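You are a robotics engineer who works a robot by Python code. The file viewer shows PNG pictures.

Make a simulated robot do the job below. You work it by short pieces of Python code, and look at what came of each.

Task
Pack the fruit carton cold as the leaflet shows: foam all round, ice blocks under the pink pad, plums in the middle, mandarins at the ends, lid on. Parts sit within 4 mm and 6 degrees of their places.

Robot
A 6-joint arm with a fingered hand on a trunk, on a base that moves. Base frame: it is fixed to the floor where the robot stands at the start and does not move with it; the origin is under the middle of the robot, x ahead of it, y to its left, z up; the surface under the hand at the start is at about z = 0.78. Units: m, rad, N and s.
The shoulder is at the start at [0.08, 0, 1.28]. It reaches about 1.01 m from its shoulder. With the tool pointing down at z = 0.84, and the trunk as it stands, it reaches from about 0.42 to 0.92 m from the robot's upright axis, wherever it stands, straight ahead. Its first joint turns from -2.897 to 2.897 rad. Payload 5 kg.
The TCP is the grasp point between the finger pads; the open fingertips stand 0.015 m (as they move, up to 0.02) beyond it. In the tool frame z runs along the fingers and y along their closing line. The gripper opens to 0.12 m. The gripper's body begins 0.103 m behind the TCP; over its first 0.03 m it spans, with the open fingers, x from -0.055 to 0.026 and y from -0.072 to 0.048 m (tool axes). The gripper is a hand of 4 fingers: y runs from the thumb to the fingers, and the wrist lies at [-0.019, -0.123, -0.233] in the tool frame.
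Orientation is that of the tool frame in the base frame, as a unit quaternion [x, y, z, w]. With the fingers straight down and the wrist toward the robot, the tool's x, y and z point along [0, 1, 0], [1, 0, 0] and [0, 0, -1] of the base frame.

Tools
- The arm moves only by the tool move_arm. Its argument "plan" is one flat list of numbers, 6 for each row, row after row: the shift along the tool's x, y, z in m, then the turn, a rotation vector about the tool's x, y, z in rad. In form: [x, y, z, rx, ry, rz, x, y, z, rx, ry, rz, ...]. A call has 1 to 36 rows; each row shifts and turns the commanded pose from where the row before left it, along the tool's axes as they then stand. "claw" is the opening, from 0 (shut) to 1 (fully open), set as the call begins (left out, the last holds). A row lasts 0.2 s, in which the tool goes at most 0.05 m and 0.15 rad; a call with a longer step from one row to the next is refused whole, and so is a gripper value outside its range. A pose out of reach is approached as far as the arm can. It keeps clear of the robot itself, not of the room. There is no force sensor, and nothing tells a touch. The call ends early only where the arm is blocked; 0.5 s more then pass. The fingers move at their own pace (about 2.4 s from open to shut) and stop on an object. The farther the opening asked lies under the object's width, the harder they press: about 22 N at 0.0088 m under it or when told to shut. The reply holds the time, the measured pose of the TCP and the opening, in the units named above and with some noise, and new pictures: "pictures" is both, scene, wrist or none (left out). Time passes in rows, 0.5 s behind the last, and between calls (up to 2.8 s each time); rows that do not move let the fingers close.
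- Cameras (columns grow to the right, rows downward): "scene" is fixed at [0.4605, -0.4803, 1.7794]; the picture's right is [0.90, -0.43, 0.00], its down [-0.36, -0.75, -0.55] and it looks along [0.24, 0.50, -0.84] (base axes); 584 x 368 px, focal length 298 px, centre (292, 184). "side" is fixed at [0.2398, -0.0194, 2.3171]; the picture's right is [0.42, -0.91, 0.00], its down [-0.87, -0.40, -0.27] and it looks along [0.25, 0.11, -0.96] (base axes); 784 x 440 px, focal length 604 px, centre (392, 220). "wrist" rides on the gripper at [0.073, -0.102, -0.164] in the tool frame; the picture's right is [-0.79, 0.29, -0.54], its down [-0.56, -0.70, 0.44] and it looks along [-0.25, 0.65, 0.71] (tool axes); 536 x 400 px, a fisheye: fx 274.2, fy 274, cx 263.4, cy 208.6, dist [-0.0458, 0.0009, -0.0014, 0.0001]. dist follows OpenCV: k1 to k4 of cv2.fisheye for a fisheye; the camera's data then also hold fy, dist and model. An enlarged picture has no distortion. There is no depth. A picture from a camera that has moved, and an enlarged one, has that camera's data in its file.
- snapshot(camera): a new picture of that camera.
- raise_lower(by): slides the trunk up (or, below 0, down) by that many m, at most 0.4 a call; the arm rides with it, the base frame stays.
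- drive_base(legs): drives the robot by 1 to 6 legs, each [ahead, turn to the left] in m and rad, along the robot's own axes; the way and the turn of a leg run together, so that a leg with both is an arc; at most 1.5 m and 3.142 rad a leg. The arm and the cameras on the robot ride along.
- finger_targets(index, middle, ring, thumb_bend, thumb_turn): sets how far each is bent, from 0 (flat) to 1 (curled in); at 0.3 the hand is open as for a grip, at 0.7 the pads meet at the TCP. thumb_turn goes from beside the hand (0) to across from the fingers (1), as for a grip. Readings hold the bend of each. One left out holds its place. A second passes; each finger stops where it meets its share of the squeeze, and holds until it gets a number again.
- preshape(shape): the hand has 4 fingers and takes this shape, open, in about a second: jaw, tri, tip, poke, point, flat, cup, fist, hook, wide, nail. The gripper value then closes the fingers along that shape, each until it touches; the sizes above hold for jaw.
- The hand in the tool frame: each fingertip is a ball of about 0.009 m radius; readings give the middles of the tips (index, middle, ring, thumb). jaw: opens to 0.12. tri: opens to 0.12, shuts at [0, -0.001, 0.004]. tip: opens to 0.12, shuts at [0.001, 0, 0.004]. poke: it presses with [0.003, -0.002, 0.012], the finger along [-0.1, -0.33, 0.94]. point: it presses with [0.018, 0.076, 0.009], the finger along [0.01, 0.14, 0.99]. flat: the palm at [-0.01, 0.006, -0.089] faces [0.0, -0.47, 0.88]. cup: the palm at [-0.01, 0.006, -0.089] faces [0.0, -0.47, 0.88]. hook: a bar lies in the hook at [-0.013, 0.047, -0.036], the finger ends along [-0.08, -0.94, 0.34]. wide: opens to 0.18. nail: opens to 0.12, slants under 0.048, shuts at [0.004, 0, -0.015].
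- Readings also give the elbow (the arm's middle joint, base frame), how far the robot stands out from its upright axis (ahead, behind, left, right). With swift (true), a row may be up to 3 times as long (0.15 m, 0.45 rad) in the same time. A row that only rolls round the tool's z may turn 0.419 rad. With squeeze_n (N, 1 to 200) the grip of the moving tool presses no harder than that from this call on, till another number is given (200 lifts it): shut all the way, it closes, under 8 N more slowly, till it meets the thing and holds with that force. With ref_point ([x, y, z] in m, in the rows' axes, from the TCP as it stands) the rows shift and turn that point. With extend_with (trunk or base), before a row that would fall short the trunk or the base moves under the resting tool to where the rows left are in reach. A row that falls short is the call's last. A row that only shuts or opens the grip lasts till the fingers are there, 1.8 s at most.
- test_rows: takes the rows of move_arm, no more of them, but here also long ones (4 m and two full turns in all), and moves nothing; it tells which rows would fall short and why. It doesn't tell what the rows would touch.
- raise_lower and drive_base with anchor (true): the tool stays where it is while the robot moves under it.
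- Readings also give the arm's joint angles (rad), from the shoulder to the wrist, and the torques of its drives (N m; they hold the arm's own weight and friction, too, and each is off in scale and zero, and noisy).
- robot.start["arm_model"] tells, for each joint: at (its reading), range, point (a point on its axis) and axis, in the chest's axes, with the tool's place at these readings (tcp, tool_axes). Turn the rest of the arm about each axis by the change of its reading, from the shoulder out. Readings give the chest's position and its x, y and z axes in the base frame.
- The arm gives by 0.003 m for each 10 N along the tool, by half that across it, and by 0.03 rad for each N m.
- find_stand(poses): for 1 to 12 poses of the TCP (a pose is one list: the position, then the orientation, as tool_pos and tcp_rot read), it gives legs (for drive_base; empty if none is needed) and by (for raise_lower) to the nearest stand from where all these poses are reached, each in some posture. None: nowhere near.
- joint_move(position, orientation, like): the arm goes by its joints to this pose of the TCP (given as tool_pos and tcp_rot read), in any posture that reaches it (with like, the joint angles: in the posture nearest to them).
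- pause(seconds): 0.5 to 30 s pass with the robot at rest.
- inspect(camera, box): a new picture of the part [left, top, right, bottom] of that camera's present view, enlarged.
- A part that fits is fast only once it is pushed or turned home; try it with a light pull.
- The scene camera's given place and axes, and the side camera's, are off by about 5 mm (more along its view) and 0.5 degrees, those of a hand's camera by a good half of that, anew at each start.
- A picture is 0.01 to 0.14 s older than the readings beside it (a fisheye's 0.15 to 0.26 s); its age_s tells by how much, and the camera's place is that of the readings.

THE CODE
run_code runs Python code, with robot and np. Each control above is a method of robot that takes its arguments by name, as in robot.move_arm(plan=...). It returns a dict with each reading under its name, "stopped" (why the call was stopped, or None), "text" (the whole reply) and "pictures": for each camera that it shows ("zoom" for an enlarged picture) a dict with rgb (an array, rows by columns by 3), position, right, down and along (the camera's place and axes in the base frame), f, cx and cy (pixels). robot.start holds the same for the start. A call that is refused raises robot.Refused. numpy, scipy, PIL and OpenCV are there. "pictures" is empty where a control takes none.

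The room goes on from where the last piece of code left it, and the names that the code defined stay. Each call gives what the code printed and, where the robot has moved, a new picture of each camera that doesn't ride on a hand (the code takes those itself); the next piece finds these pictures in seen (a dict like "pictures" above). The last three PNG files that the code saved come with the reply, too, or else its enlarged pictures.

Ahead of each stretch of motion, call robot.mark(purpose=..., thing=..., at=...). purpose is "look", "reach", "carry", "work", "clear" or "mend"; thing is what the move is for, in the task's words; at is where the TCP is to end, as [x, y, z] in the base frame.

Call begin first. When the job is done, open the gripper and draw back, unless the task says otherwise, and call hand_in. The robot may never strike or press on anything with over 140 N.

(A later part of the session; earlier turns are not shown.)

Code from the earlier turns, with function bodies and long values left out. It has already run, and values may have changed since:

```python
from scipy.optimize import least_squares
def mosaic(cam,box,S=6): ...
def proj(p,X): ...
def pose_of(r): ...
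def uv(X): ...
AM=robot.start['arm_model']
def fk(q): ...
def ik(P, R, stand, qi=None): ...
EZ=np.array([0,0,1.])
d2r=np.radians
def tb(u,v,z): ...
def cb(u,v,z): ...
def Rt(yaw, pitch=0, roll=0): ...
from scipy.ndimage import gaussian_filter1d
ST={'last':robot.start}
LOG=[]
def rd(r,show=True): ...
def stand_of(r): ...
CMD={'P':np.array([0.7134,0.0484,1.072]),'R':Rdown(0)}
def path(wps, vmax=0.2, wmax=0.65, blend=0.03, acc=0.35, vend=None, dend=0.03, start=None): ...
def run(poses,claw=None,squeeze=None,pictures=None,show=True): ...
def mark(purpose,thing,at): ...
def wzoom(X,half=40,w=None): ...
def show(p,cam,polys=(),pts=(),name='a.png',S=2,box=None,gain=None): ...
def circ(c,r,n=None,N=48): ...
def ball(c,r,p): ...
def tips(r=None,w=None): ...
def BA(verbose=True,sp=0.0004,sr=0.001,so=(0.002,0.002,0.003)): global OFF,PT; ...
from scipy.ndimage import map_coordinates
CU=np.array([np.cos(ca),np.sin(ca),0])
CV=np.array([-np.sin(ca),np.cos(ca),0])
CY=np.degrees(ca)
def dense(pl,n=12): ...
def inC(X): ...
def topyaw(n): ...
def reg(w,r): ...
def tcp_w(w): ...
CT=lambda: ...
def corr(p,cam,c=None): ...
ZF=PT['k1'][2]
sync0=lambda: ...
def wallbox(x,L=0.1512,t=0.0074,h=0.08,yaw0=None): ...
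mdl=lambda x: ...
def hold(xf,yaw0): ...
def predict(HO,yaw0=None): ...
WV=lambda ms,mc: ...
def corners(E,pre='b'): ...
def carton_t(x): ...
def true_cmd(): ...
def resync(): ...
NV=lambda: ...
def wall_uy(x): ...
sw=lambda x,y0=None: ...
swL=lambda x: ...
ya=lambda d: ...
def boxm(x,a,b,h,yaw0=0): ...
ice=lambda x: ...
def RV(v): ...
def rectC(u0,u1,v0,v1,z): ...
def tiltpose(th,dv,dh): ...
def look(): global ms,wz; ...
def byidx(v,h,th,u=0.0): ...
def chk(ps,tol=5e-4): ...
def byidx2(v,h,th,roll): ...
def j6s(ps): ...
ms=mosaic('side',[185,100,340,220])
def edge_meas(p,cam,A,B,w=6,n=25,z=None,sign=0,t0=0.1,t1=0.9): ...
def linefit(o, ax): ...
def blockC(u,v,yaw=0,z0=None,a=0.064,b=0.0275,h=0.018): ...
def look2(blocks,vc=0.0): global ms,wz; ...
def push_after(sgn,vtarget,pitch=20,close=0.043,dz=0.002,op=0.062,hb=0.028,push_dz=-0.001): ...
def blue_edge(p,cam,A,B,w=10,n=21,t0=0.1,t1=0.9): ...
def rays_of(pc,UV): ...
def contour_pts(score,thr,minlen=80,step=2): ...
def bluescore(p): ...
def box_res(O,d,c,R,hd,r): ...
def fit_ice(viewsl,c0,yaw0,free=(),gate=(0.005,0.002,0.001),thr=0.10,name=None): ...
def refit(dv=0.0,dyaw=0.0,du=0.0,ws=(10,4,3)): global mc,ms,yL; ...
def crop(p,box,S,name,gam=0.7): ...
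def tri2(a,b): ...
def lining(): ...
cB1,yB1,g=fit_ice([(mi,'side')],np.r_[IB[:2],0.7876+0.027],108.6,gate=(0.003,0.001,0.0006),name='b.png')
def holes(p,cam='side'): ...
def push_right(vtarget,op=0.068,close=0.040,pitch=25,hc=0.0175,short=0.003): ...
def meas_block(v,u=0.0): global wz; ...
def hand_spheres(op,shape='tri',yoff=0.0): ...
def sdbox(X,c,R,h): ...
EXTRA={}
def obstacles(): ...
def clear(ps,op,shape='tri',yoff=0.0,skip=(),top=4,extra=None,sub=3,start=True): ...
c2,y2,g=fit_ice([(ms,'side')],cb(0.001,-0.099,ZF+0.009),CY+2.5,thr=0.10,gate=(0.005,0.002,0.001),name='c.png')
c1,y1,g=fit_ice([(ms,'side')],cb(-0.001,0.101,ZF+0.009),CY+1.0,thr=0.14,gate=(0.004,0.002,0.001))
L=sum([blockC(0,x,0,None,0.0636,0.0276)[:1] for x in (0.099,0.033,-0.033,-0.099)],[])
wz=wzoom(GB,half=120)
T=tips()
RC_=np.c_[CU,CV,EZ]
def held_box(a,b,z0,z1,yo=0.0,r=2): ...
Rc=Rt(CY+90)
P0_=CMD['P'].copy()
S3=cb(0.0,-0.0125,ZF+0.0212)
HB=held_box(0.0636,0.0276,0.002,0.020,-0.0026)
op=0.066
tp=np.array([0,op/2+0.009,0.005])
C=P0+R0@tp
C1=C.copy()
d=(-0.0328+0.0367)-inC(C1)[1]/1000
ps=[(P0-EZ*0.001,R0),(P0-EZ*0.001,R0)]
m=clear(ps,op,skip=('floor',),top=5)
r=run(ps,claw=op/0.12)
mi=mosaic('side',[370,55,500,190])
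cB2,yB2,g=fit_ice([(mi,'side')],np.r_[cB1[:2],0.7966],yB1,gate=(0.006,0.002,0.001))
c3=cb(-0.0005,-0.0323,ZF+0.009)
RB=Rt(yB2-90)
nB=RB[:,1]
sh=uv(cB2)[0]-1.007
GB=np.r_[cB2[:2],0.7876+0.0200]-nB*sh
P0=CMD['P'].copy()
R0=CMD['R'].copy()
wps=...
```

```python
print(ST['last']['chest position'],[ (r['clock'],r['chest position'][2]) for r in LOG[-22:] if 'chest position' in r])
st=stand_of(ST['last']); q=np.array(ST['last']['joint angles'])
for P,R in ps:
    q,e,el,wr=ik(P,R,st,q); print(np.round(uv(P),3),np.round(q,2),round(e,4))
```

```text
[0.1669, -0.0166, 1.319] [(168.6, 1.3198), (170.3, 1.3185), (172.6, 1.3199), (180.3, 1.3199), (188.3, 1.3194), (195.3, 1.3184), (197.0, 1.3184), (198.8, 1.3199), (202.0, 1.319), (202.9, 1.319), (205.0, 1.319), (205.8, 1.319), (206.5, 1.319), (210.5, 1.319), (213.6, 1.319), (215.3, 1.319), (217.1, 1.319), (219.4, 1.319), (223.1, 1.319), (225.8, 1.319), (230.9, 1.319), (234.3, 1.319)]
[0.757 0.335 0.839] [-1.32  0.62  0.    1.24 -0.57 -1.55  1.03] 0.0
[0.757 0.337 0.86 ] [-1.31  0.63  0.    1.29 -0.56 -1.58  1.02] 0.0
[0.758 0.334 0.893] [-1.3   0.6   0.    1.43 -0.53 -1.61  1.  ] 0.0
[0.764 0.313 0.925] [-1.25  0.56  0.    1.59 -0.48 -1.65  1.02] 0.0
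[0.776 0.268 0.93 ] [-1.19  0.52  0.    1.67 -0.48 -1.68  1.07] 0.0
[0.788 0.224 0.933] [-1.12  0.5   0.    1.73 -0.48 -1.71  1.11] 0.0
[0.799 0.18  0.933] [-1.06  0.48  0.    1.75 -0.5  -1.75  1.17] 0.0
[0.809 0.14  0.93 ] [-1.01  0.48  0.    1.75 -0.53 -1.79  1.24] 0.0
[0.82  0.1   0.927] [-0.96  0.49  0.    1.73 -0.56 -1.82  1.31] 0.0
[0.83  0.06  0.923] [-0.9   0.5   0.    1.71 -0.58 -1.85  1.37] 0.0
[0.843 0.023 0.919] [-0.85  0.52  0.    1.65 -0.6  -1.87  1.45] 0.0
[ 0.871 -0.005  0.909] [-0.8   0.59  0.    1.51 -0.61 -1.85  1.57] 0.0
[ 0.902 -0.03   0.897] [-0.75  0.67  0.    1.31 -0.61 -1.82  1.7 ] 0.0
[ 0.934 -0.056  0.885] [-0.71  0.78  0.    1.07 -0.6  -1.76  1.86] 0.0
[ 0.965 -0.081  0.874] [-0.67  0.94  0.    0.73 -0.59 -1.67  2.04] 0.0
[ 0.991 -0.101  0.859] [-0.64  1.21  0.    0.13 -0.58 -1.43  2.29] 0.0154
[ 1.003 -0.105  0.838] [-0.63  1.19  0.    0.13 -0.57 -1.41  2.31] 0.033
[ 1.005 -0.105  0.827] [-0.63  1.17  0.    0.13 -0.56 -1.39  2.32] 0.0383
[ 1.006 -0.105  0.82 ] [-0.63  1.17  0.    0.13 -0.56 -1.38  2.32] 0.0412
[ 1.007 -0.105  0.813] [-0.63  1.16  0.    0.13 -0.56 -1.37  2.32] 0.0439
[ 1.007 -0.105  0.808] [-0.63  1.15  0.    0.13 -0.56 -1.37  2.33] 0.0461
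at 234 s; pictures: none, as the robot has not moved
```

```python
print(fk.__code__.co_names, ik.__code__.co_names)
R0=np.array(AM['tool_axes']).T
q,e,el,wr=ik(*pose_of(ST['last']),stand_of(ST['last']),np.array(ST['last']['joint angles']))
print(np.round(q,3),ST['last']['joint angles'])
PROT={n:np.copy(globals()[n]) for n in ('R0','T0','AP','AA','q0','RG','U','V','EZ')}
def guard():
    for n,v in PROT.items():
        if not np.array_equal(globals()[n],v): globals()[n]=np.copy(v); print('restored',n)
assert np.abs(q-np.array(ST['last']['joint angles'])).max()<0.05
chk(ps)
ops=[min(0.10,0.066+0.012*(i+1)) for i in range(len(ps))]
m=clear(ps,ops,skip=('floor','e3'),top=5); assert m>3
mark('reach','fourth ice block',GB)
r=run(ps,claw=0.10/0.12,squeeze=14,pictures='wrist')
T=tips(); print(np.round([uv(t) for t in T],4), r['joint torques'])
refit(ws=(8,3,3))
c3,y3,g=fit_ice([(ms,'side')],c3,CY-1.5,thr=0.14,gate=(0.004,0.002,0.001))
wz=wzoom(GB,half=120); show(wz,'wrist',polys=[ball(t,0.009,wz) for t in T[[0,1,3]]],name='a.png',S=2)
```

```text
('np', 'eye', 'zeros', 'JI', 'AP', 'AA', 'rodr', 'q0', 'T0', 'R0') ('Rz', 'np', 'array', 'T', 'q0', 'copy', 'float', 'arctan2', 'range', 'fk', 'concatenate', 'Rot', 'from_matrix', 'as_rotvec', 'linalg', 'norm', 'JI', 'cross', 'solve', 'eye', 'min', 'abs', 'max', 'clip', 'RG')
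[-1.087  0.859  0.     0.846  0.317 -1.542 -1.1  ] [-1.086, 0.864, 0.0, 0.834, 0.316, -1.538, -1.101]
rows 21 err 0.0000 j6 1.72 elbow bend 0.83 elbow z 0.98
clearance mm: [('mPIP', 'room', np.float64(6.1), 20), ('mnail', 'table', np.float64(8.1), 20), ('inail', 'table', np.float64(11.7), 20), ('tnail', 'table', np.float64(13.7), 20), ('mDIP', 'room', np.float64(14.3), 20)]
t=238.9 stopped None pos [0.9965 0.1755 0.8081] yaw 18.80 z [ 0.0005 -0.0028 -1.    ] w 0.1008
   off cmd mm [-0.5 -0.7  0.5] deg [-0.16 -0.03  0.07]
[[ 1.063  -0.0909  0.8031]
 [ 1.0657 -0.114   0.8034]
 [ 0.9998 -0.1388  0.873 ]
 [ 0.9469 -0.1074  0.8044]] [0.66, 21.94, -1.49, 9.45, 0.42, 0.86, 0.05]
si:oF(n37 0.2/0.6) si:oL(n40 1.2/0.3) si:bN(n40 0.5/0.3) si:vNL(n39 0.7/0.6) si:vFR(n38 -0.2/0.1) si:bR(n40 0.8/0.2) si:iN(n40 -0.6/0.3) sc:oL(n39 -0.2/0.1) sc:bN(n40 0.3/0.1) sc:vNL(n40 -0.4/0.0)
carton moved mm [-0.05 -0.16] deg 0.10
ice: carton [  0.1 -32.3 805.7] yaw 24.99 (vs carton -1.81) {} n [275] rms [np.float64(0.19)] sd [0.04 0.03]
at 239 s; pictures: scene, side, a.png
```

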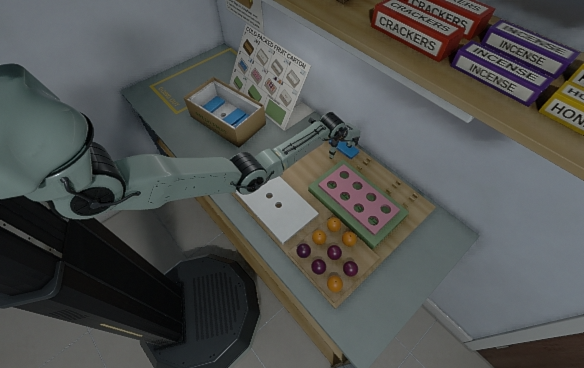

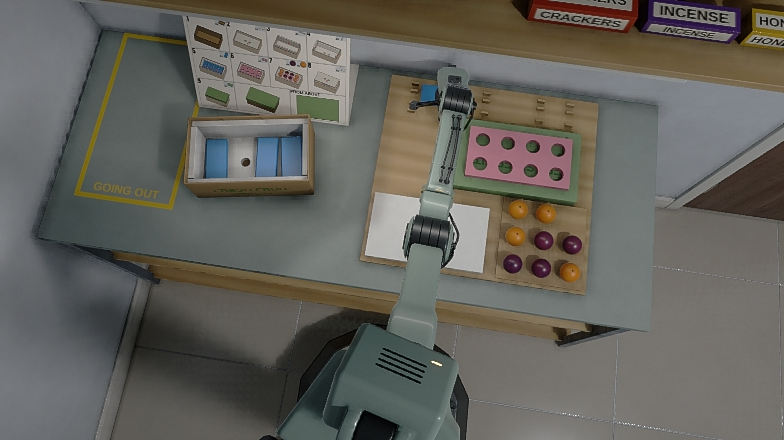

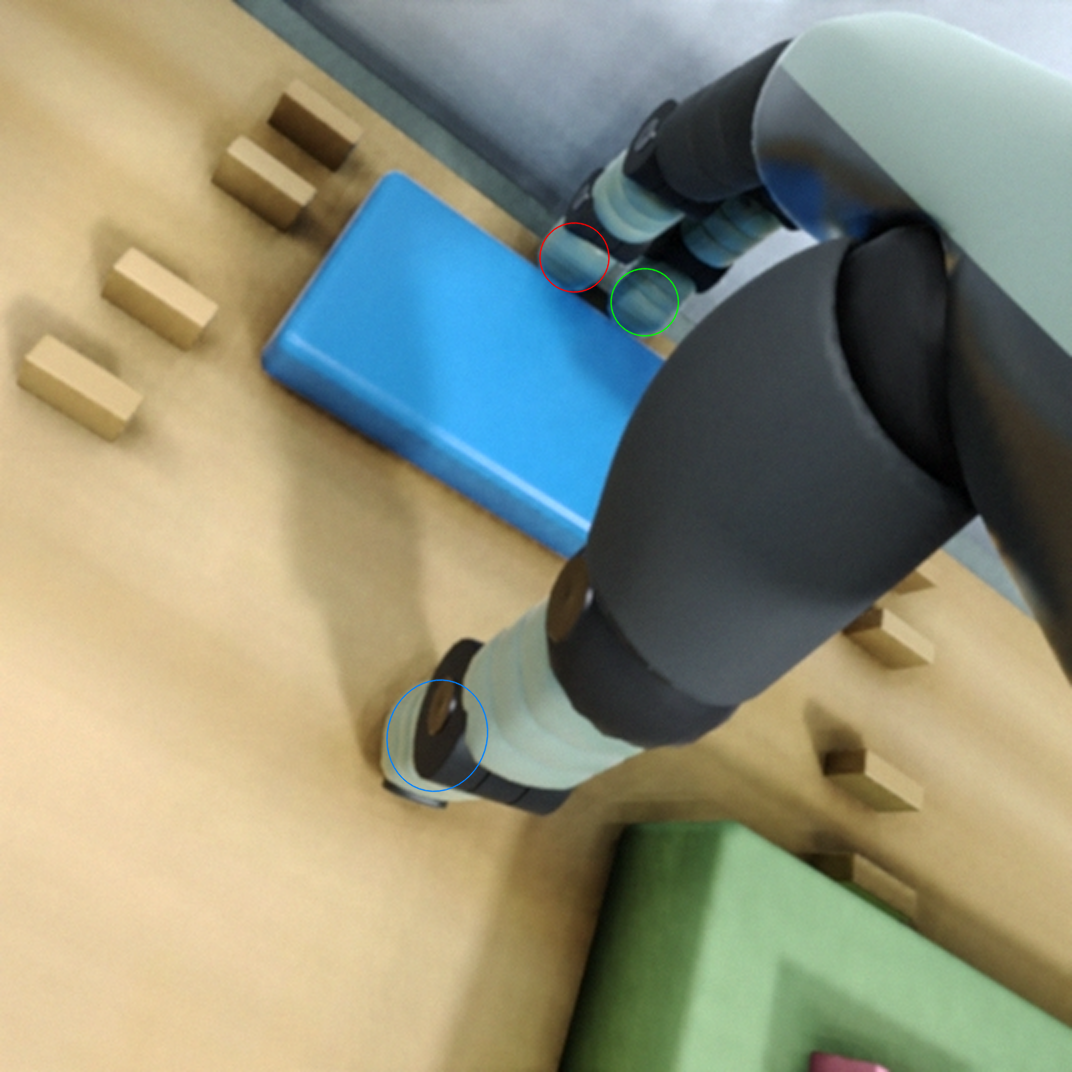

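```python
guard(); resync()
r=run([(CMD['P'].copy(),CMD['R'].copy())],claw=0.0,squeeze=14); print(r['fingertips'])
yo=(np.mean([r['fingertips'][0][1],r['fingertips'][1][1]])+r['fingertips'][3][1])/2; print(yo)
assert r['gripper_width']<0.054 and r['gripper_width']>0.044
Rc=Rt(CY+90); Pa=CMD['P'].copy()
S4=cb(0.0,0.0333-yo,ZF+0.018+0.0203+0.002)
wps=[(Pa+EZ*0.035-nB*0.005,RB),(tb(0.86,-0.01,0.925),Rt(55,0,0)),(cb(0.005,-0.16,0.938),Rt(CY+76,0,-3)),(cb(0,0.02,0.93),Rc),(S4+EZ*0.055,Rc),(S4,Rc)]
ps=path(wps,vmax=0.22,wmax=0.65,blend=0.03,vend=0.025,dend=0.015)
chk(ps); HB=held_box(0.0636,0.0276,0.002,0.020,yo)
m=clear(ps,0.05,yoff=yo,extra=HB,skip=('floor',),top=6); assert m>1
mark('carry','fourth ice block',S4)
r=run(ps,pictures='wrist')
print(np.round([inC(t) for t in tips()],1).tolist(), r['joint torques'], r['fingertips'])
refit(ws=(8,3,3))
zc=S4[2]-0.011-0.0015
a=fit_ice([(ms,'side')],cb(0,0.0333,zc),CY,thr=0.14,gate=(0.004,0.002,0.001))
wz=wzoom(cb(0,0.033,0.83),half=110)
b=fit_ice([(wz,'wrist')],cb(0,0.0333,zc),CY,free=('z',),thr=0.14,gate=(0.003,0.0015,0.001))
L=blockC(0,0.033,0,zc-0.009,0.0636,0.0276)[:1]
show(ms,'side',polys=L,name='b.png',S=1.5,box=(30,60,950,620)); show(wz,'wrist',polys=L,name='a.png',S=2)
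print('reading - cmd',np.round(inC(np.array(ST['last']['tool_pos']))-inC(CMD['P']),1))
```

```text
24 true - mine mm [ 0.3 -0.7 -0.7] deg [-0.08 -0.02 -0.04]
t=240.8 stopped None pos [0.9966 0.1754 0.8077] yaw 18.80 z [ 0.0005 -0.0028 -1.    ] w 0.0567
   off cmd mm [-0.6 -0.1  0.8] deg [-0.08 -0.01  0.11]
[[0.0116, 0.0365, 0.0056], [-0.0117, 0.0377, 0.0044], [-0.0335, -0.0083, -0.0648], [-0.0002, -0.0387, 0.0043]]
-0.0008000000000000021
Traceback (most recent call last):
  File "code153", line 4, in <module>
    assert r['gripper_width']<0.054 and r['gripper_width']>0.044
           ^^^^^^^^^^^^^^^^^^^^^^^^^^^^^^^^^^^^^^^^^^^^^^^^^^^^^
AssertionError
at 241 s; pictures: scene, side
```

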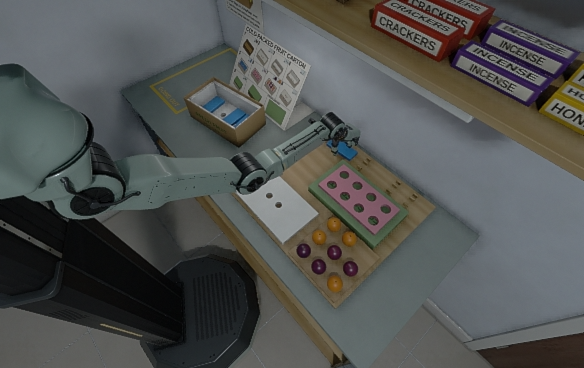

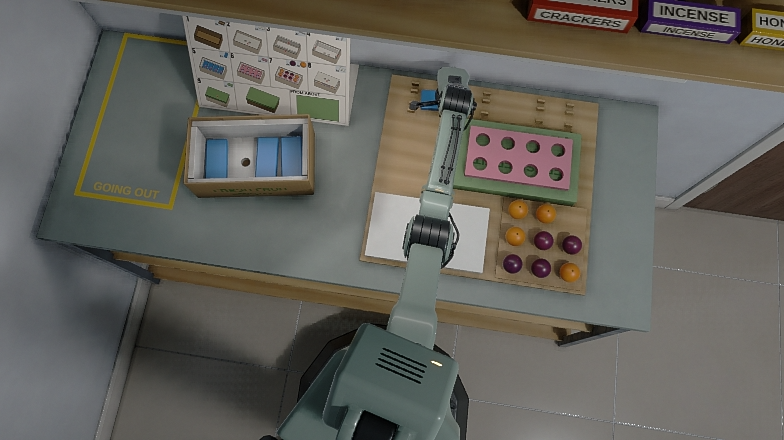

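```python
r=run([(CMD['P'].copy(),CMD['R'].copy())],claw=0.0,squeeze=14); print(r['fingertips'])
yo=(np.mean([r['fingertips'][0][1],r['fingertips'][1][1]])+r['fingertips'][3][1])/2; print(yo)
assert r['gripper_width']<0.054 and r['gripper_width']>0.044
Rc=Rt(CY+90); Pa=CMD['P'].copy()
S4=cb(0.0,0.0333-yo,ZF+0.018+0.0203+0.002)
wps=[(Pa+EZ*0.035-nB*0.005,RB),(tb(0.86,-0.01,0.925),Rt(55,0,0)),(cb(0.005,-0.16,0.938),Rt(CY+76,0,-3)),(cb(0,0.02,0.93),Rc),(S4+EZ*0.055,Rc),(S4,Rc)]
ps=path(wps,vmax=0.22,wmax=0.65,blend=0.03,vend=0.025,dend=0.015)
chk(ps); HB=held_box(0.0636,0.0276,0.002,0.020,yo)
m=clear(ps,0.05,yoff=yo,extra=HB,skip=('floor',),top=6); assert m>1
mark('carry','fourth ice block',S4)
r=run(ps,pictures='wrist')
print(np.round([inC(t) for t in tips()],1).tolist(), r['joint torques'], r['fingertips'])
refit(ws=(8,3,3))
zc=S4[2]-0.011-0.0015
a=fit_ice([(ms,'side')],cb(0,0.0333,zc),CY,thr=0.14,gate=(0.004,0.002,0.001))
wz=wzoom(cb(0,0.033,0.83),half=110)
b=fit_ice([(wz,'wrist')],cb(0,0.0333,zc),CY,free=('z',),thr=0.14,gate=(0.003,0.0015,0.001))
L=blockC(0,0.033,0,zc-0.009,0.0636,0.0276)[:1]
show(ms,'side',polys=L,name='b.png',S=1.5,box=(30,60,950,620)); show(wz,'wrist',polys=L,name='a.png',S=2)
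print('reading - cmd',np.round(inC(np.array(ST['last']['tool_pos']))-inC(CMD['P']),1))
```

```text
t=241.5 stopped None pos [0.9949 0.1747 0.8058] yaw 18.80 z [-0.0012 -0.0016 -1.    ] w 0.0519
   off cmd mm [-2.3 -0.8 -1.1] deg [-0.01  0.09  0.11]
[[0.0113, 0.0347, 0.0044], [-0.0121, 0.0351, 0.0048], [-0.0326, -0.0084, -0.0684], [-0.0001, -0.0354, 0.0039]]
-0.0002500000000000002
rows 24 err 0.0000 j6 1.77 elbow bend 0.75 elbow z 1.00
clearance mm: [('inail', 'e1', np.float64(3.5), 23), ('tnail', 'e3', np.float64(3.9), 23), ('mnail', 'e1', np.float64(4.8), 23), ('h9', 'fN', np.float64(7.9), 19), ('h8', 'fN', np.float64(7.9), 19), ('h11', 'fN', np.float64(7.9), 19)]
t=246.8 stopped None pos [0.6066 0.5918 0.8369] yaw 116.71 z [ 0.  0. -1.] w 0.0508
   off cmd mm [ 0.2  0.7 -0.1] deg [ 0.    0.   -0.09]
[[-10.3, 66.9, 832.2], [12.4, 68.4, 832.5], [33.2, 29.2, 914.6], [0.6, -1.3, 833.0]] [0.47, 23.75, -1.84, 9.28, 2.19, 0.29, 0.11] [[0.0109, 0.0328, 0.0047], [-0.0118, 0.0344, 0.0044], [-0.0327, -0.0048, -0.0777], [-0.0001, -0.0354, 0.0039]]
si:oF(n25 0.7/0.4) si:oL(n40 0.6/0.2) si:bN(n35 0.7/0.3) si:vNL(n37 0.7/0.6) si:vFR(n39 0.1/0.1) si:bR(n27 1.3/0.5) si:iN(n34 -0.4/0.2) sc:oL(n40 0.7/0.2) sc:bN(n19 0.2/0.2) sc:vNL(n39 -0.6/0.1)
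carton moved mm [0.08 0.21] deg -0.12
ice: carton [ -0.   34.3 824.5] yaw 29.48 (vs carton 2.80) {} n [148] rms [np.float64(0.27)] sd [8.76 4.95]
ice: carton [ -14.2  -31.6 1010.2] yaw 39.71 (vs carton 13.02) {'z': np.float64(1010.2)} n [1242] rms [np.float64(0.04)] sd [98.5  53.67]
reading - cmd [ 0.5  0.5 -0.1]
at 247 s; pictures: scene, side, b.png, a.png
```

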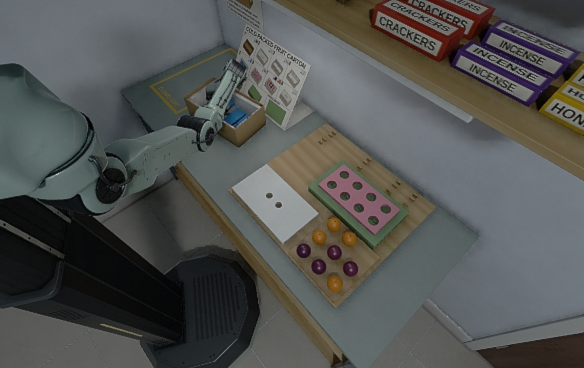

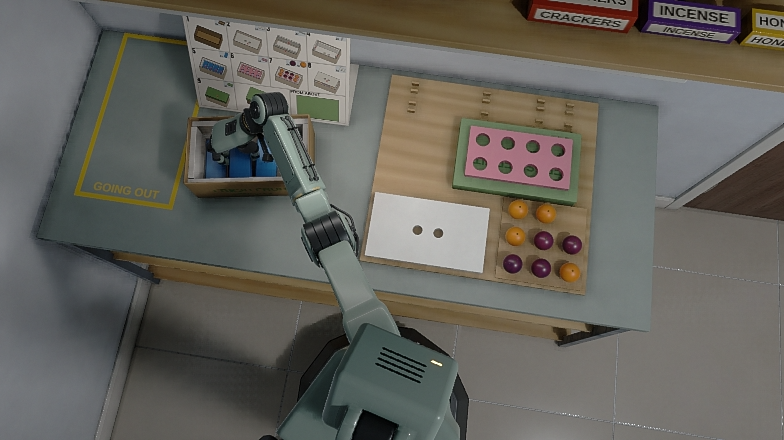

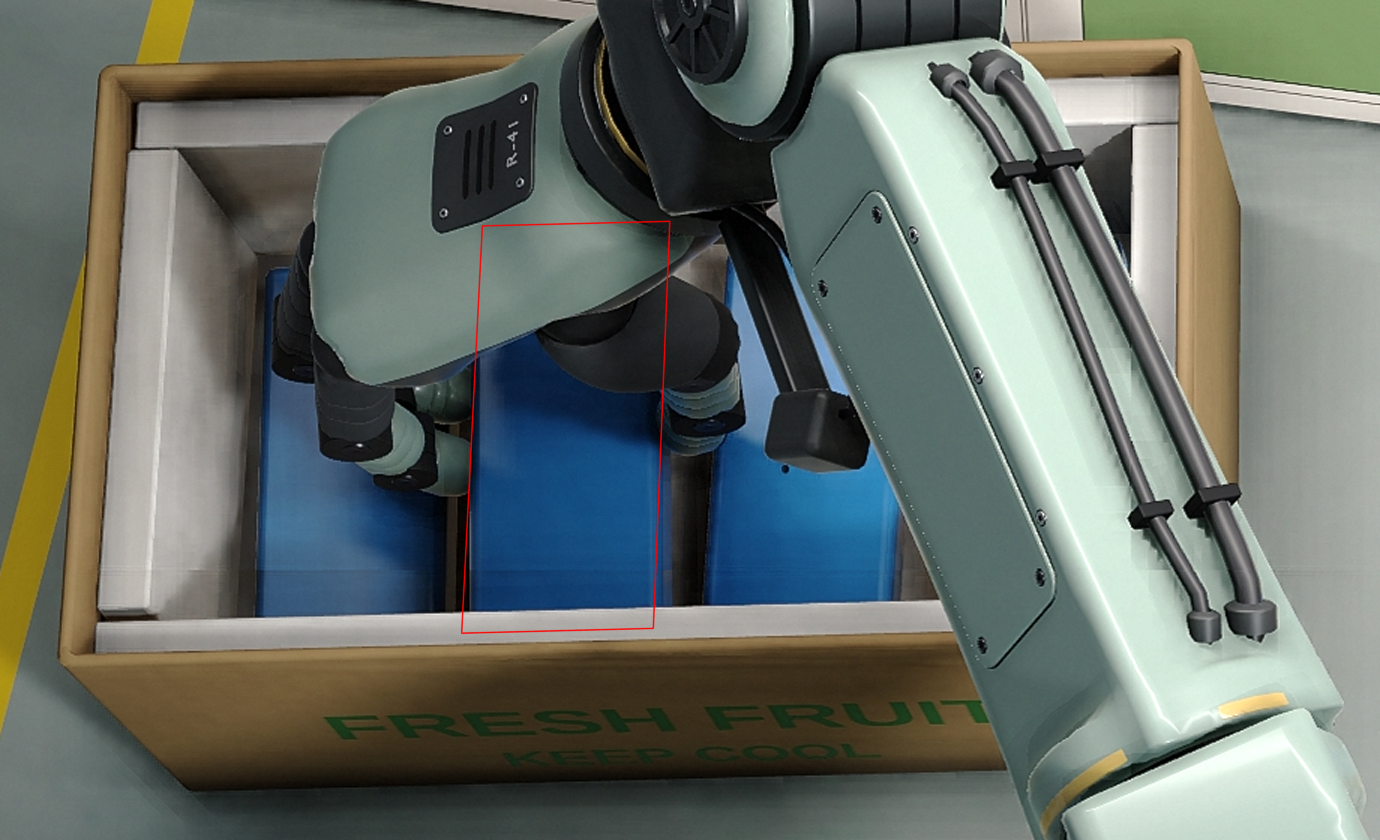

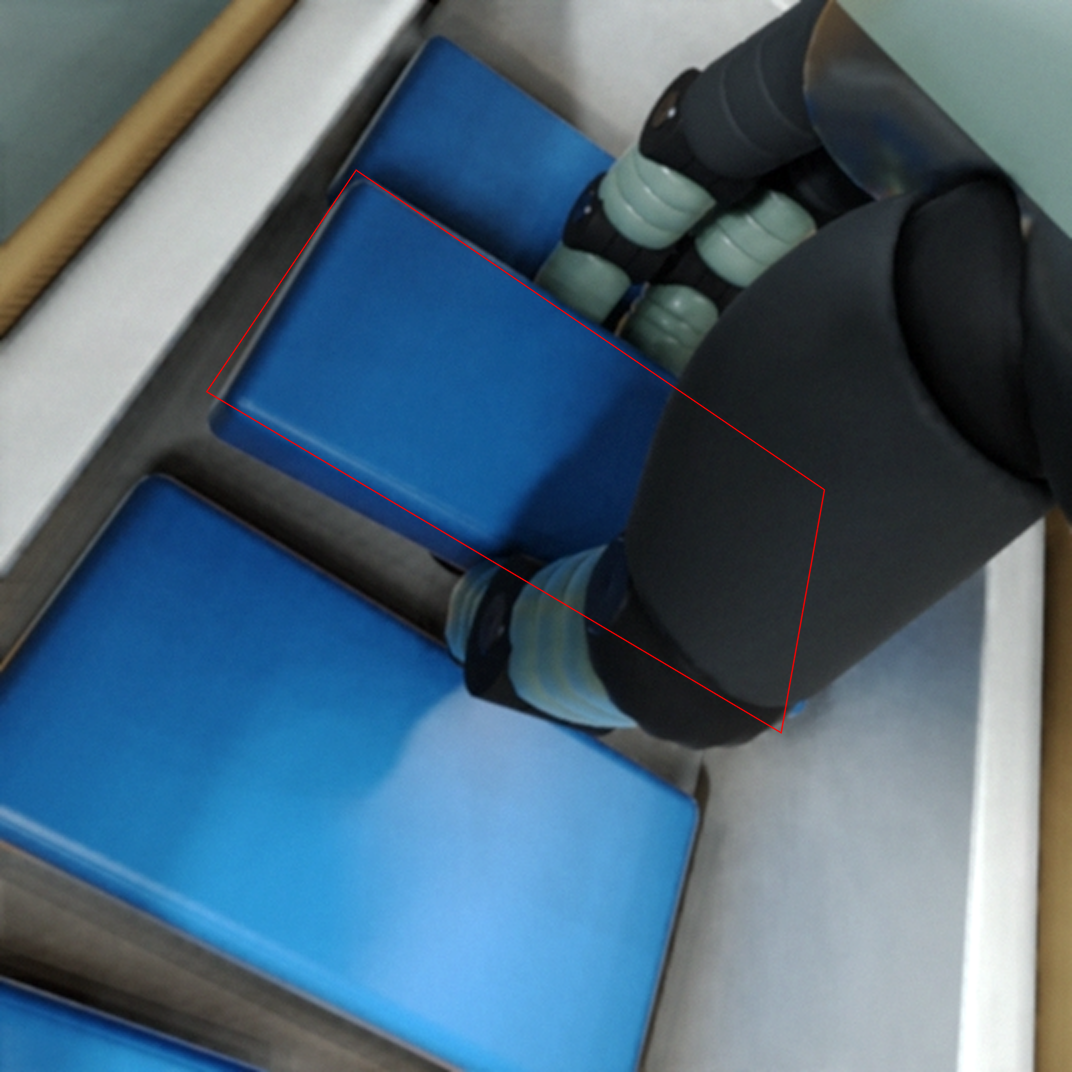

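```python
for z in (0.8255,0.827,0.8285):
    b=fit_ice([(wz,'wrist')],cb(0.002,0.0333,z),CY+2.3,thr=0.14,gate=(0.002,0.0012,0.0008))
    a=fit_ice([(ms,'side')],cb(0.002,0.0333,z),CY+2.3,thr=0.14,gate=(0.002,0.0012,0.0008))
print('ref block 3 seen by wrist'); b=fit_ice([(wz,'wrist')],c3,y3,thr=0.14,gate=(0.003,0.0015,0.0008)); print(inC(c3),y3-CY)
```

```text
ice: carton [  2.5  35.5 825.5] yaw 29.2 (vs carton 2.52) {} n [144] rms [np.float64(0.21)] sd [0.05 0.07]
ice: carton [  2.   34.2 825.5] yaw 29.46 (vs carton 2.78) {} n [144] rms [np.float64(0.22)] sd [8.75 4.94]
ice: carton [  2.4  34.9 827. ] yaw 29.23 (vs carton 2.54) {} n [148] rms [np.float64(0.23)] sd [0.05 0.07]
ice: carton [  2.   33.8 827. ] yaw 29.45 (vs carton 2.77) {} n [144] rms [np.float64(0.21)] sd [8.72 4.92]
ice: carton [  2.3  34.5 828.5] yaw 29.45 (vs carton 2.77) {} n [173] rms [np.float64(0.3)] sd [0.06 0.07]
ice: carton [  2.   33.5 828.5] yaw 29.43 (vs carton 2.75) {} n [144] rms [np.float64(0.21)] sd [8.71 4.91]
ref block 3 seen by wrist
ice: carton [ -0.7 -31.5 805.7] yaw 24.86 (vs carton -1.82) {} n [364] rms [np.float64(0.22)] sd [0.04 0.03]
[  0.0779 -32.4896 805.7077] -1.69120448352108
at 247 s; pictures: none, as the robot has not moved
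```

```python
Pa=CMD['P'].copy(); Ra=CMD['R'].copy()
Pb=Pa-CU*0.0028-CV*0.0007-EZ*0.0015; Rb=RV(-EZ*d2r(2.5))@Ra
r=run([((Pa+Pb)/2,RV(-EZ*d2r(1.25))@Ra),(Pb,Rb)])
mark('clear','fourth ice block',Pb)
r=run([(Pb,Rb)],claw=0.061/0.12)
print(np.round([inC(t) for t in tips()],1).tolist())
refit(ws=(8,3,3))
a=fit_ice([(ms,'side')],cb(0,0.033,ZF+0.009),CY,thr=0.14,gate=(0.004,0.002,0.001))
wz=wzoom(cb(0,0.033,0.82),half=110)
b=fit_ice([(wz,'wrist')],cb(0,0.033,ZF+0.009),CY,thr=0.14,gate=(0.004,0.002,0.001))
print('ref block 3'); b=fit_ice([(wz,'wrist')],c3,y3,thr=0.14,gate=(0.003,0.0015,0.0008))
L=sum([blockC(0,x,0,None,0.0636,0.0276)[:1] for x in (0.099,0.033,-0.033,-0.099)],[])
show(ms,'side',polys=L,name='b.png',S=1.5,box=(30,60,950,620)); show(wz,'wrist',polys=L,name='a.png',S=2)
```

```text
t=247.4 stopped None pos [0.6033 0.5885 0.835 ] yaw 114.35 z [ 0.  0. -1.] w 0.0508
   off cmd mm [-0.9 -0.7 -0.5] deg [0.   0.   0.05]
t=248.9 stopped None pos [0.6034 0.5884 0.8353] yaw 114.35 z [-0.002  -0.0004 -1.    ] w 0.0611
   off cmd mm [-0.8 -0.8 -0.2] deg [-0.02  0.11  0.05]
[[-13.7, 72.4, 830.0], [8.5, 71.5, 831.7], [29.6, 23.4, 901.2], [-5.6, -9.0, 832.7]]
si:oF(n25 0.7/0.4) si:oL(n40 0.6/0.2) si:bN(n33 0.6/0.3) si:vNL(n37 0.7/0.6) si:vFR(n39 0.1/0.1) si:bR(n26 1.2/0.2) si:iN(n34 -0.5/0.2) sc:oL(n40 0.8/0.1) sc:bN(n23 0.6/0.6) sc:vNL(n40 -0.6/0.0)
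carton moved mm [-0.03 -0.  ] deg 0.02
ice: carton [ -0.   32.6 805.7] yaw 25.47 (vs carton -1.23) {} n [91] rms [np.float64(0.26)] sd [9.04 4.3 ]
ice: carton [ -2.9  33.  805.7] yaw 26.0 (vs carton -0.70) {} n [224] rms [np.float64(0.38)] sd [0.05 0.06]
ref block 3
ice: carton [ -2.4 -32.9 805.7] yaw 24.59 (vs carton -2.10) {} n [373] rms [np.float64(0.31)] sd [0.05 0.04]
at 249 s; pictures: scene, side, b.png, a.png
```

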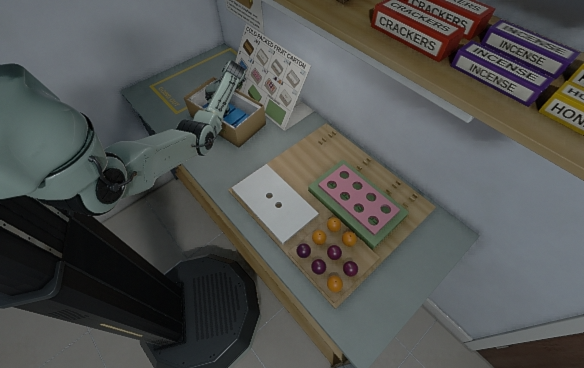

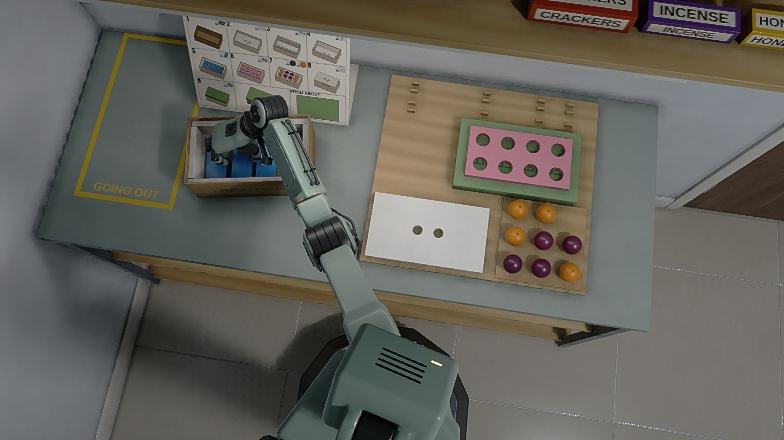

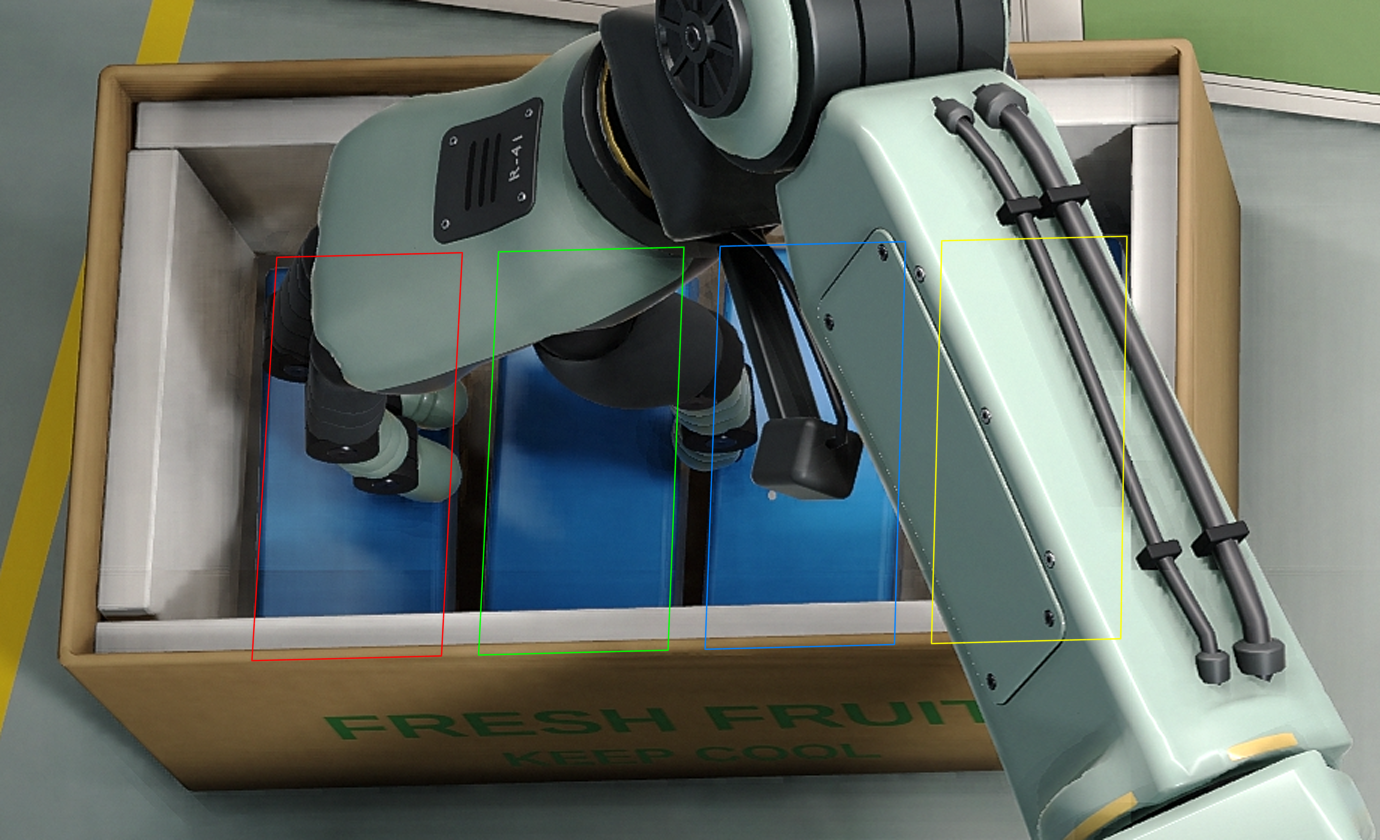

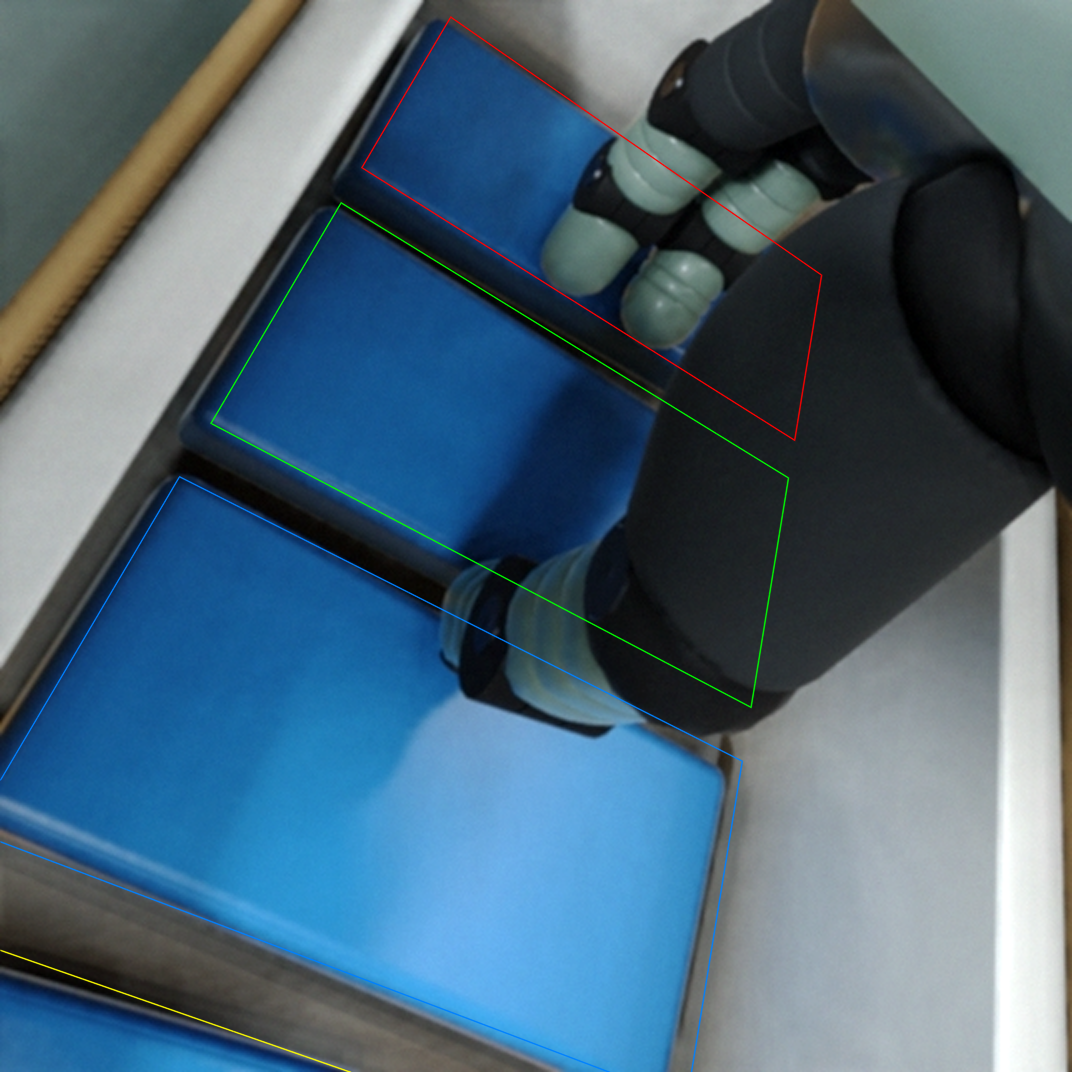

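```python
guard()
mp=mosaic('side',[445,105,590,215]); mpc=mosaic('scene',[305,155,402,245])
def pinkscore(p):
    a=p['rgb'].astype(float); return (a[...,0]-a[...,1])/(a.sum(2)+15)
cP=np.mean([PT[k] for k in ('pkFL','pkFR','pkNR','pkNL')],0); yP=16.56
def padpt(c,yaw,u,v,dz=0.0):
    return c+RV([0,0,d2r(yaw)])@np.array([u,v,dz])
def circle_meas(p,cam,C,r0,score=None,w=0.003,n=48):
    pc=corr(p,cam); g=p['rgb'].astype(float).mean(2) if score is None else score; o=[]
    for an in np.linspace(0,2*np.pi,n,endpoint=False):
        dd=np.array([np.cos(an),np.sin(an),0]); s=np.linspace(r0-w,r0+w,41)
        px=np.array([np.ravel(proj(pc,C+dd*k))[:2] for k in s])
        pr=map_coordinates(g,[px[:,1],px[:,0]],order=1); gr=gaussian_filter1d(pr,2,order=1)
        o.append((C+dd*s[np.argmax(gr)])[:2])
    o=np.array(o)*1000; f=least_squares(lambda x:np.linalg.norm(o-x[:2],axis=1)-x[2],[C[0]*1000,C[1]*1000,r0*1000],loss='cauchy',f_scale=0.2)
    return f.x/1000,np.median(np.abs(f.fun))
HP_={}
for v in (0.099,0.033,-0.033,-0.099):
    for u in (0.031,-0.031):
        x,e=circle_meas(mp,'side',padpt(cP,yP,u,v),0.018)
        x,e=circle_meas(mp,'side',np.r_[x[:2],cP[2]],x[2],w=0.002)
        HP_[(u,v)]=np.r_[x[:2],cP[2]]
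        print(u,v,np.round((HP_[(u,v)]-cP)@RV([0,0,d2r(yP)])*1000,1),'r',round(x[2]*1000,1),round(e,2))
L=[dense(np.array([padpt(cP,yP,a*0.07,b*0.1352,dz) for a,b in ((1,1),(1,-1),(-1,-1),(-1,1),(1,1))])) for dz in (0,-0.016)]+[circ(h,0.018) for h in HP_.values()]
show(mp,'side',polys=L,name='a.png',S=1.5,box=(0,0,900,680)); show(mpc,'scene',polys=L,name='b.png',S=2,box=(0,0,584,540))
```

```text
0.031 0.099 [34.3 99.5  0. ] r 19.0 0.07
-0.031 0.099 [-33.8  99.5   0. ] r 19.0 0.05
0.031 0.033 [34.4 33.3  0. ] r 19.0 0.07
-0.031 0.033 [-33.7  33.2   0. ] r 19.0 0.07
0.031 -0.033 [ 34.4 -32.9   0. ] r 18.9 0.08
-0.031 -0.033 [-33.6 -33.    0. ] r 19.0 0.08
0.031 -0.099 [ 34.6 -99.    0. ] r 19.0 0.08
-0.031 -0.099 [-33.6 -99.1   0. ] r 19.0 0.07
at 249 s; pictures: a.png, b.png
```

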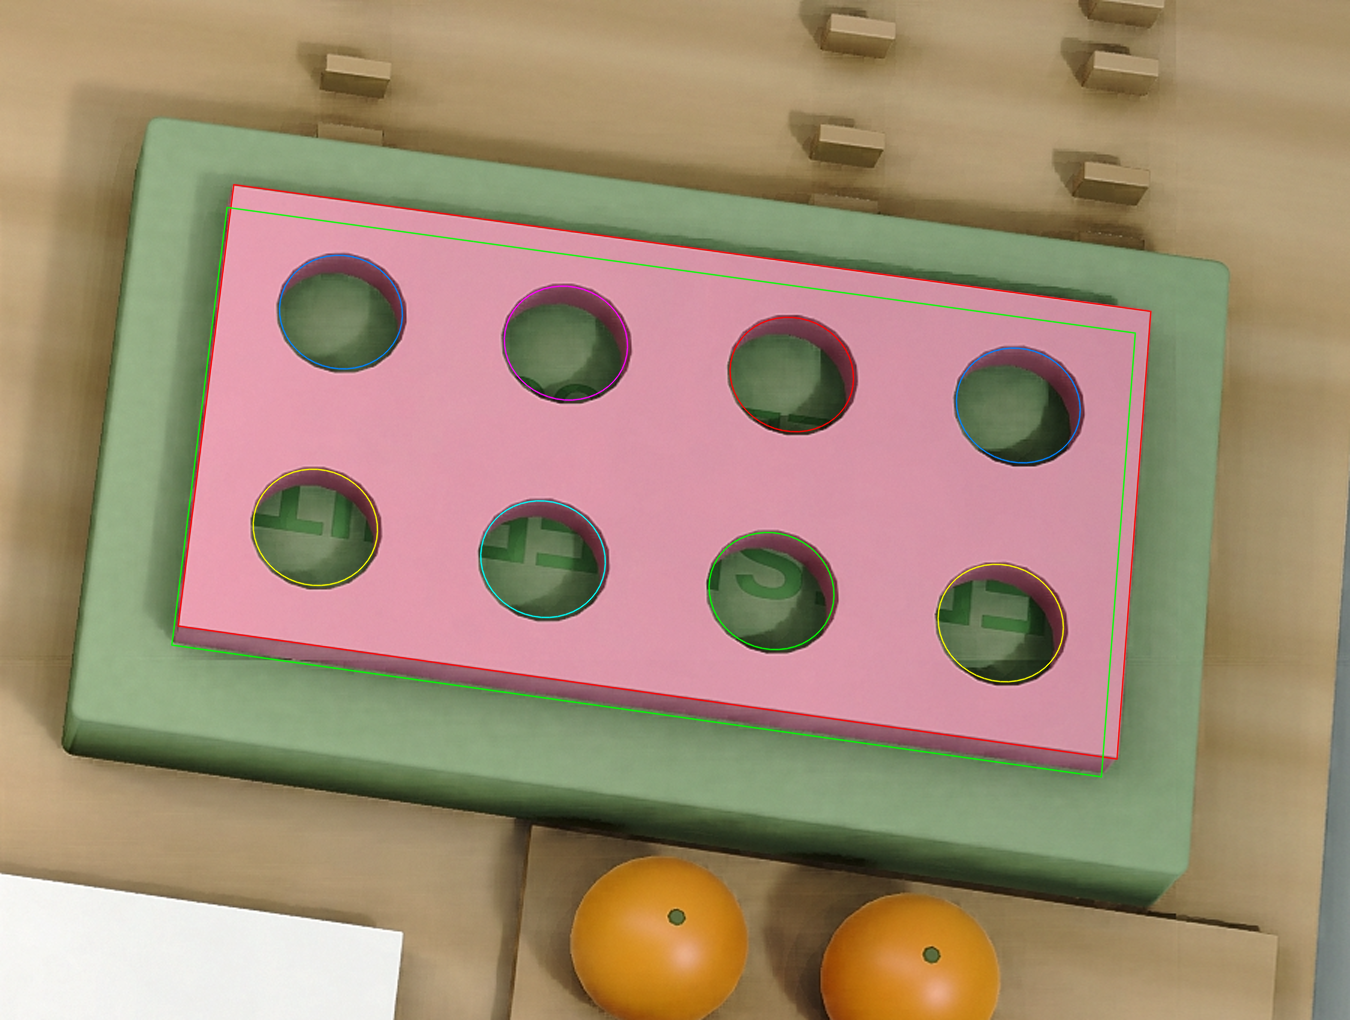

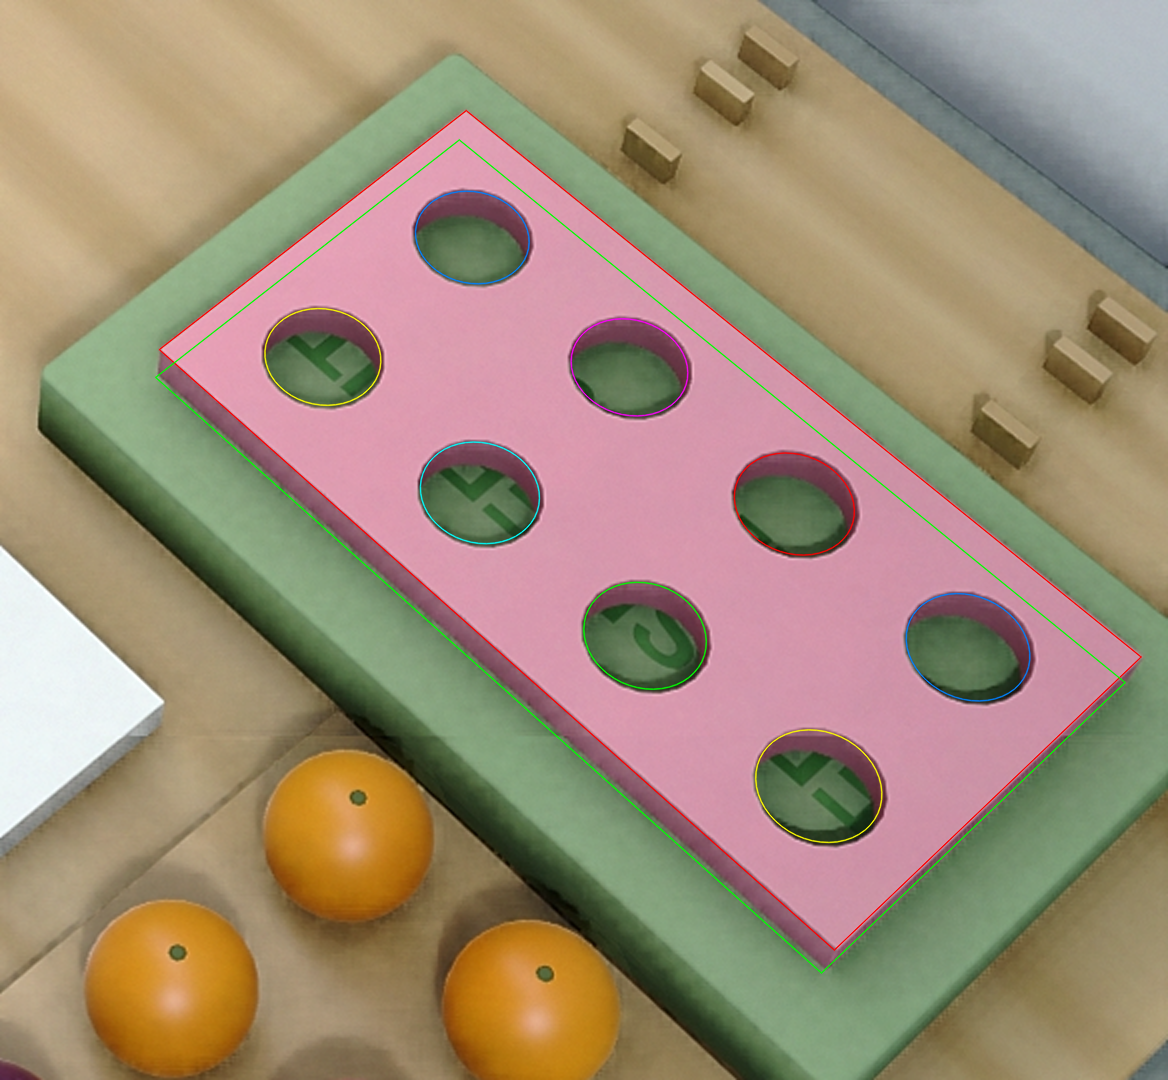

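```python
cP=np.mean(list(HP_.values()),0)
hA,hB=HP_[(0.031,0.033)],HP_[(-0.031,-0.033)]
yawP=np.degrees(np.arctan2(*(hA-hB)[[1,0]])); print(yawP,np.linalg.norm(hA-hB))
RP_=Rt(yawP); GP=(hA+hB)/2-RP_[:,0]*0.0005; GP[2]=0.8402
Pa=CMD['P'].copy(); Ra=CMD['R'].copy()
EXTRA.clear()
wps=[(Pa+EZ*0.03,Ra),(cb(0,-0.01,0.928),Rt(CY+84,0,-3)),(cb(0.0,-0.2,0.935),Rt(CY+70,0,-5)),(GP+EZ*0.065,RP_)]
ps=path(wps,vmax=0.28,wmax=0.7,blend=0.035); chk(ps)
m=clear(ps,0.061,skip=('floor',),top=4); assert m>5
mark('reach','pink pad',GP)
r=run(ps)
r=robot.preshape(shape='tip'); rd(r); resync()
ps=path([(GP,RP_)],vmax=0.06,vend=0.025,dend=0.02); chk(ps); print(len(ps))
r=run(ps,claw=0.073/0.12,squeeze=8,pictures='wrist')
T=tips(); print(r['fingertips'],np.round((T[0]-hA)*1000,1),np.round((T[3]-hB)*1000,1), r['joint torques'])
wz=wzoom(GP,half=120); show(wz,'wrist',polys=[circ(h,0.019) for h in (hA,hB)]+[ball(t,0.009,wz) for t in T[[0,3]]],name='a.png',S=2)
refit(ws=(8,3,3))
ICES=[]
for v,yy in ((0.1015,1.6),(0.033,-0.8),(-0.0323,-1.7),(-0.0985,2.4)):
    ICES.append(fit_ice([(ms,'side')],cb(0,v,ZF+0.009),CY+yy,thr=0.14,gate=(0.003,0.0015,0.001))[:2])
lining()
L=sum([blockC(0,x,0,None,0.0636,0.0276)[:1] for x in (0.099,0.033,-0.033,-0.099)],[])
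show(ms,'side',polys=L,name='b.png',S=1.5,box=(30,60,950,620))
```

```text
60.7877808916763 0.09501739831105385
rows 18 err 0.0000 j6 1.83 elbow bend 0.85 elbow z 0.99
clearance mm: [('inail', 'cR', np.float64(22.7), 6), ('mnail', 'cR', np.float64(24.1), 6), ('tnail', 'cR', np.float64(24.3), 5), ('rPIP', 'fF', np.float64(24.9), 0)]
Traceback (most recent call last):
  File "code158", line 11, in <module>
    r=run(ps)
  File "code17", line 66, in run
    r=rd(robot.move_arm(plan=rows_of(ch),**kw),show); CMD['P'],CMD['R']=ch[-1]
         ~~~~~~~~~~~~~~^^^^^^^^^^^^^^^^^^^^^^^
Refused: row 5 steps farther than a row can; nothing moved
at 249 s; pictures: scene, side
```

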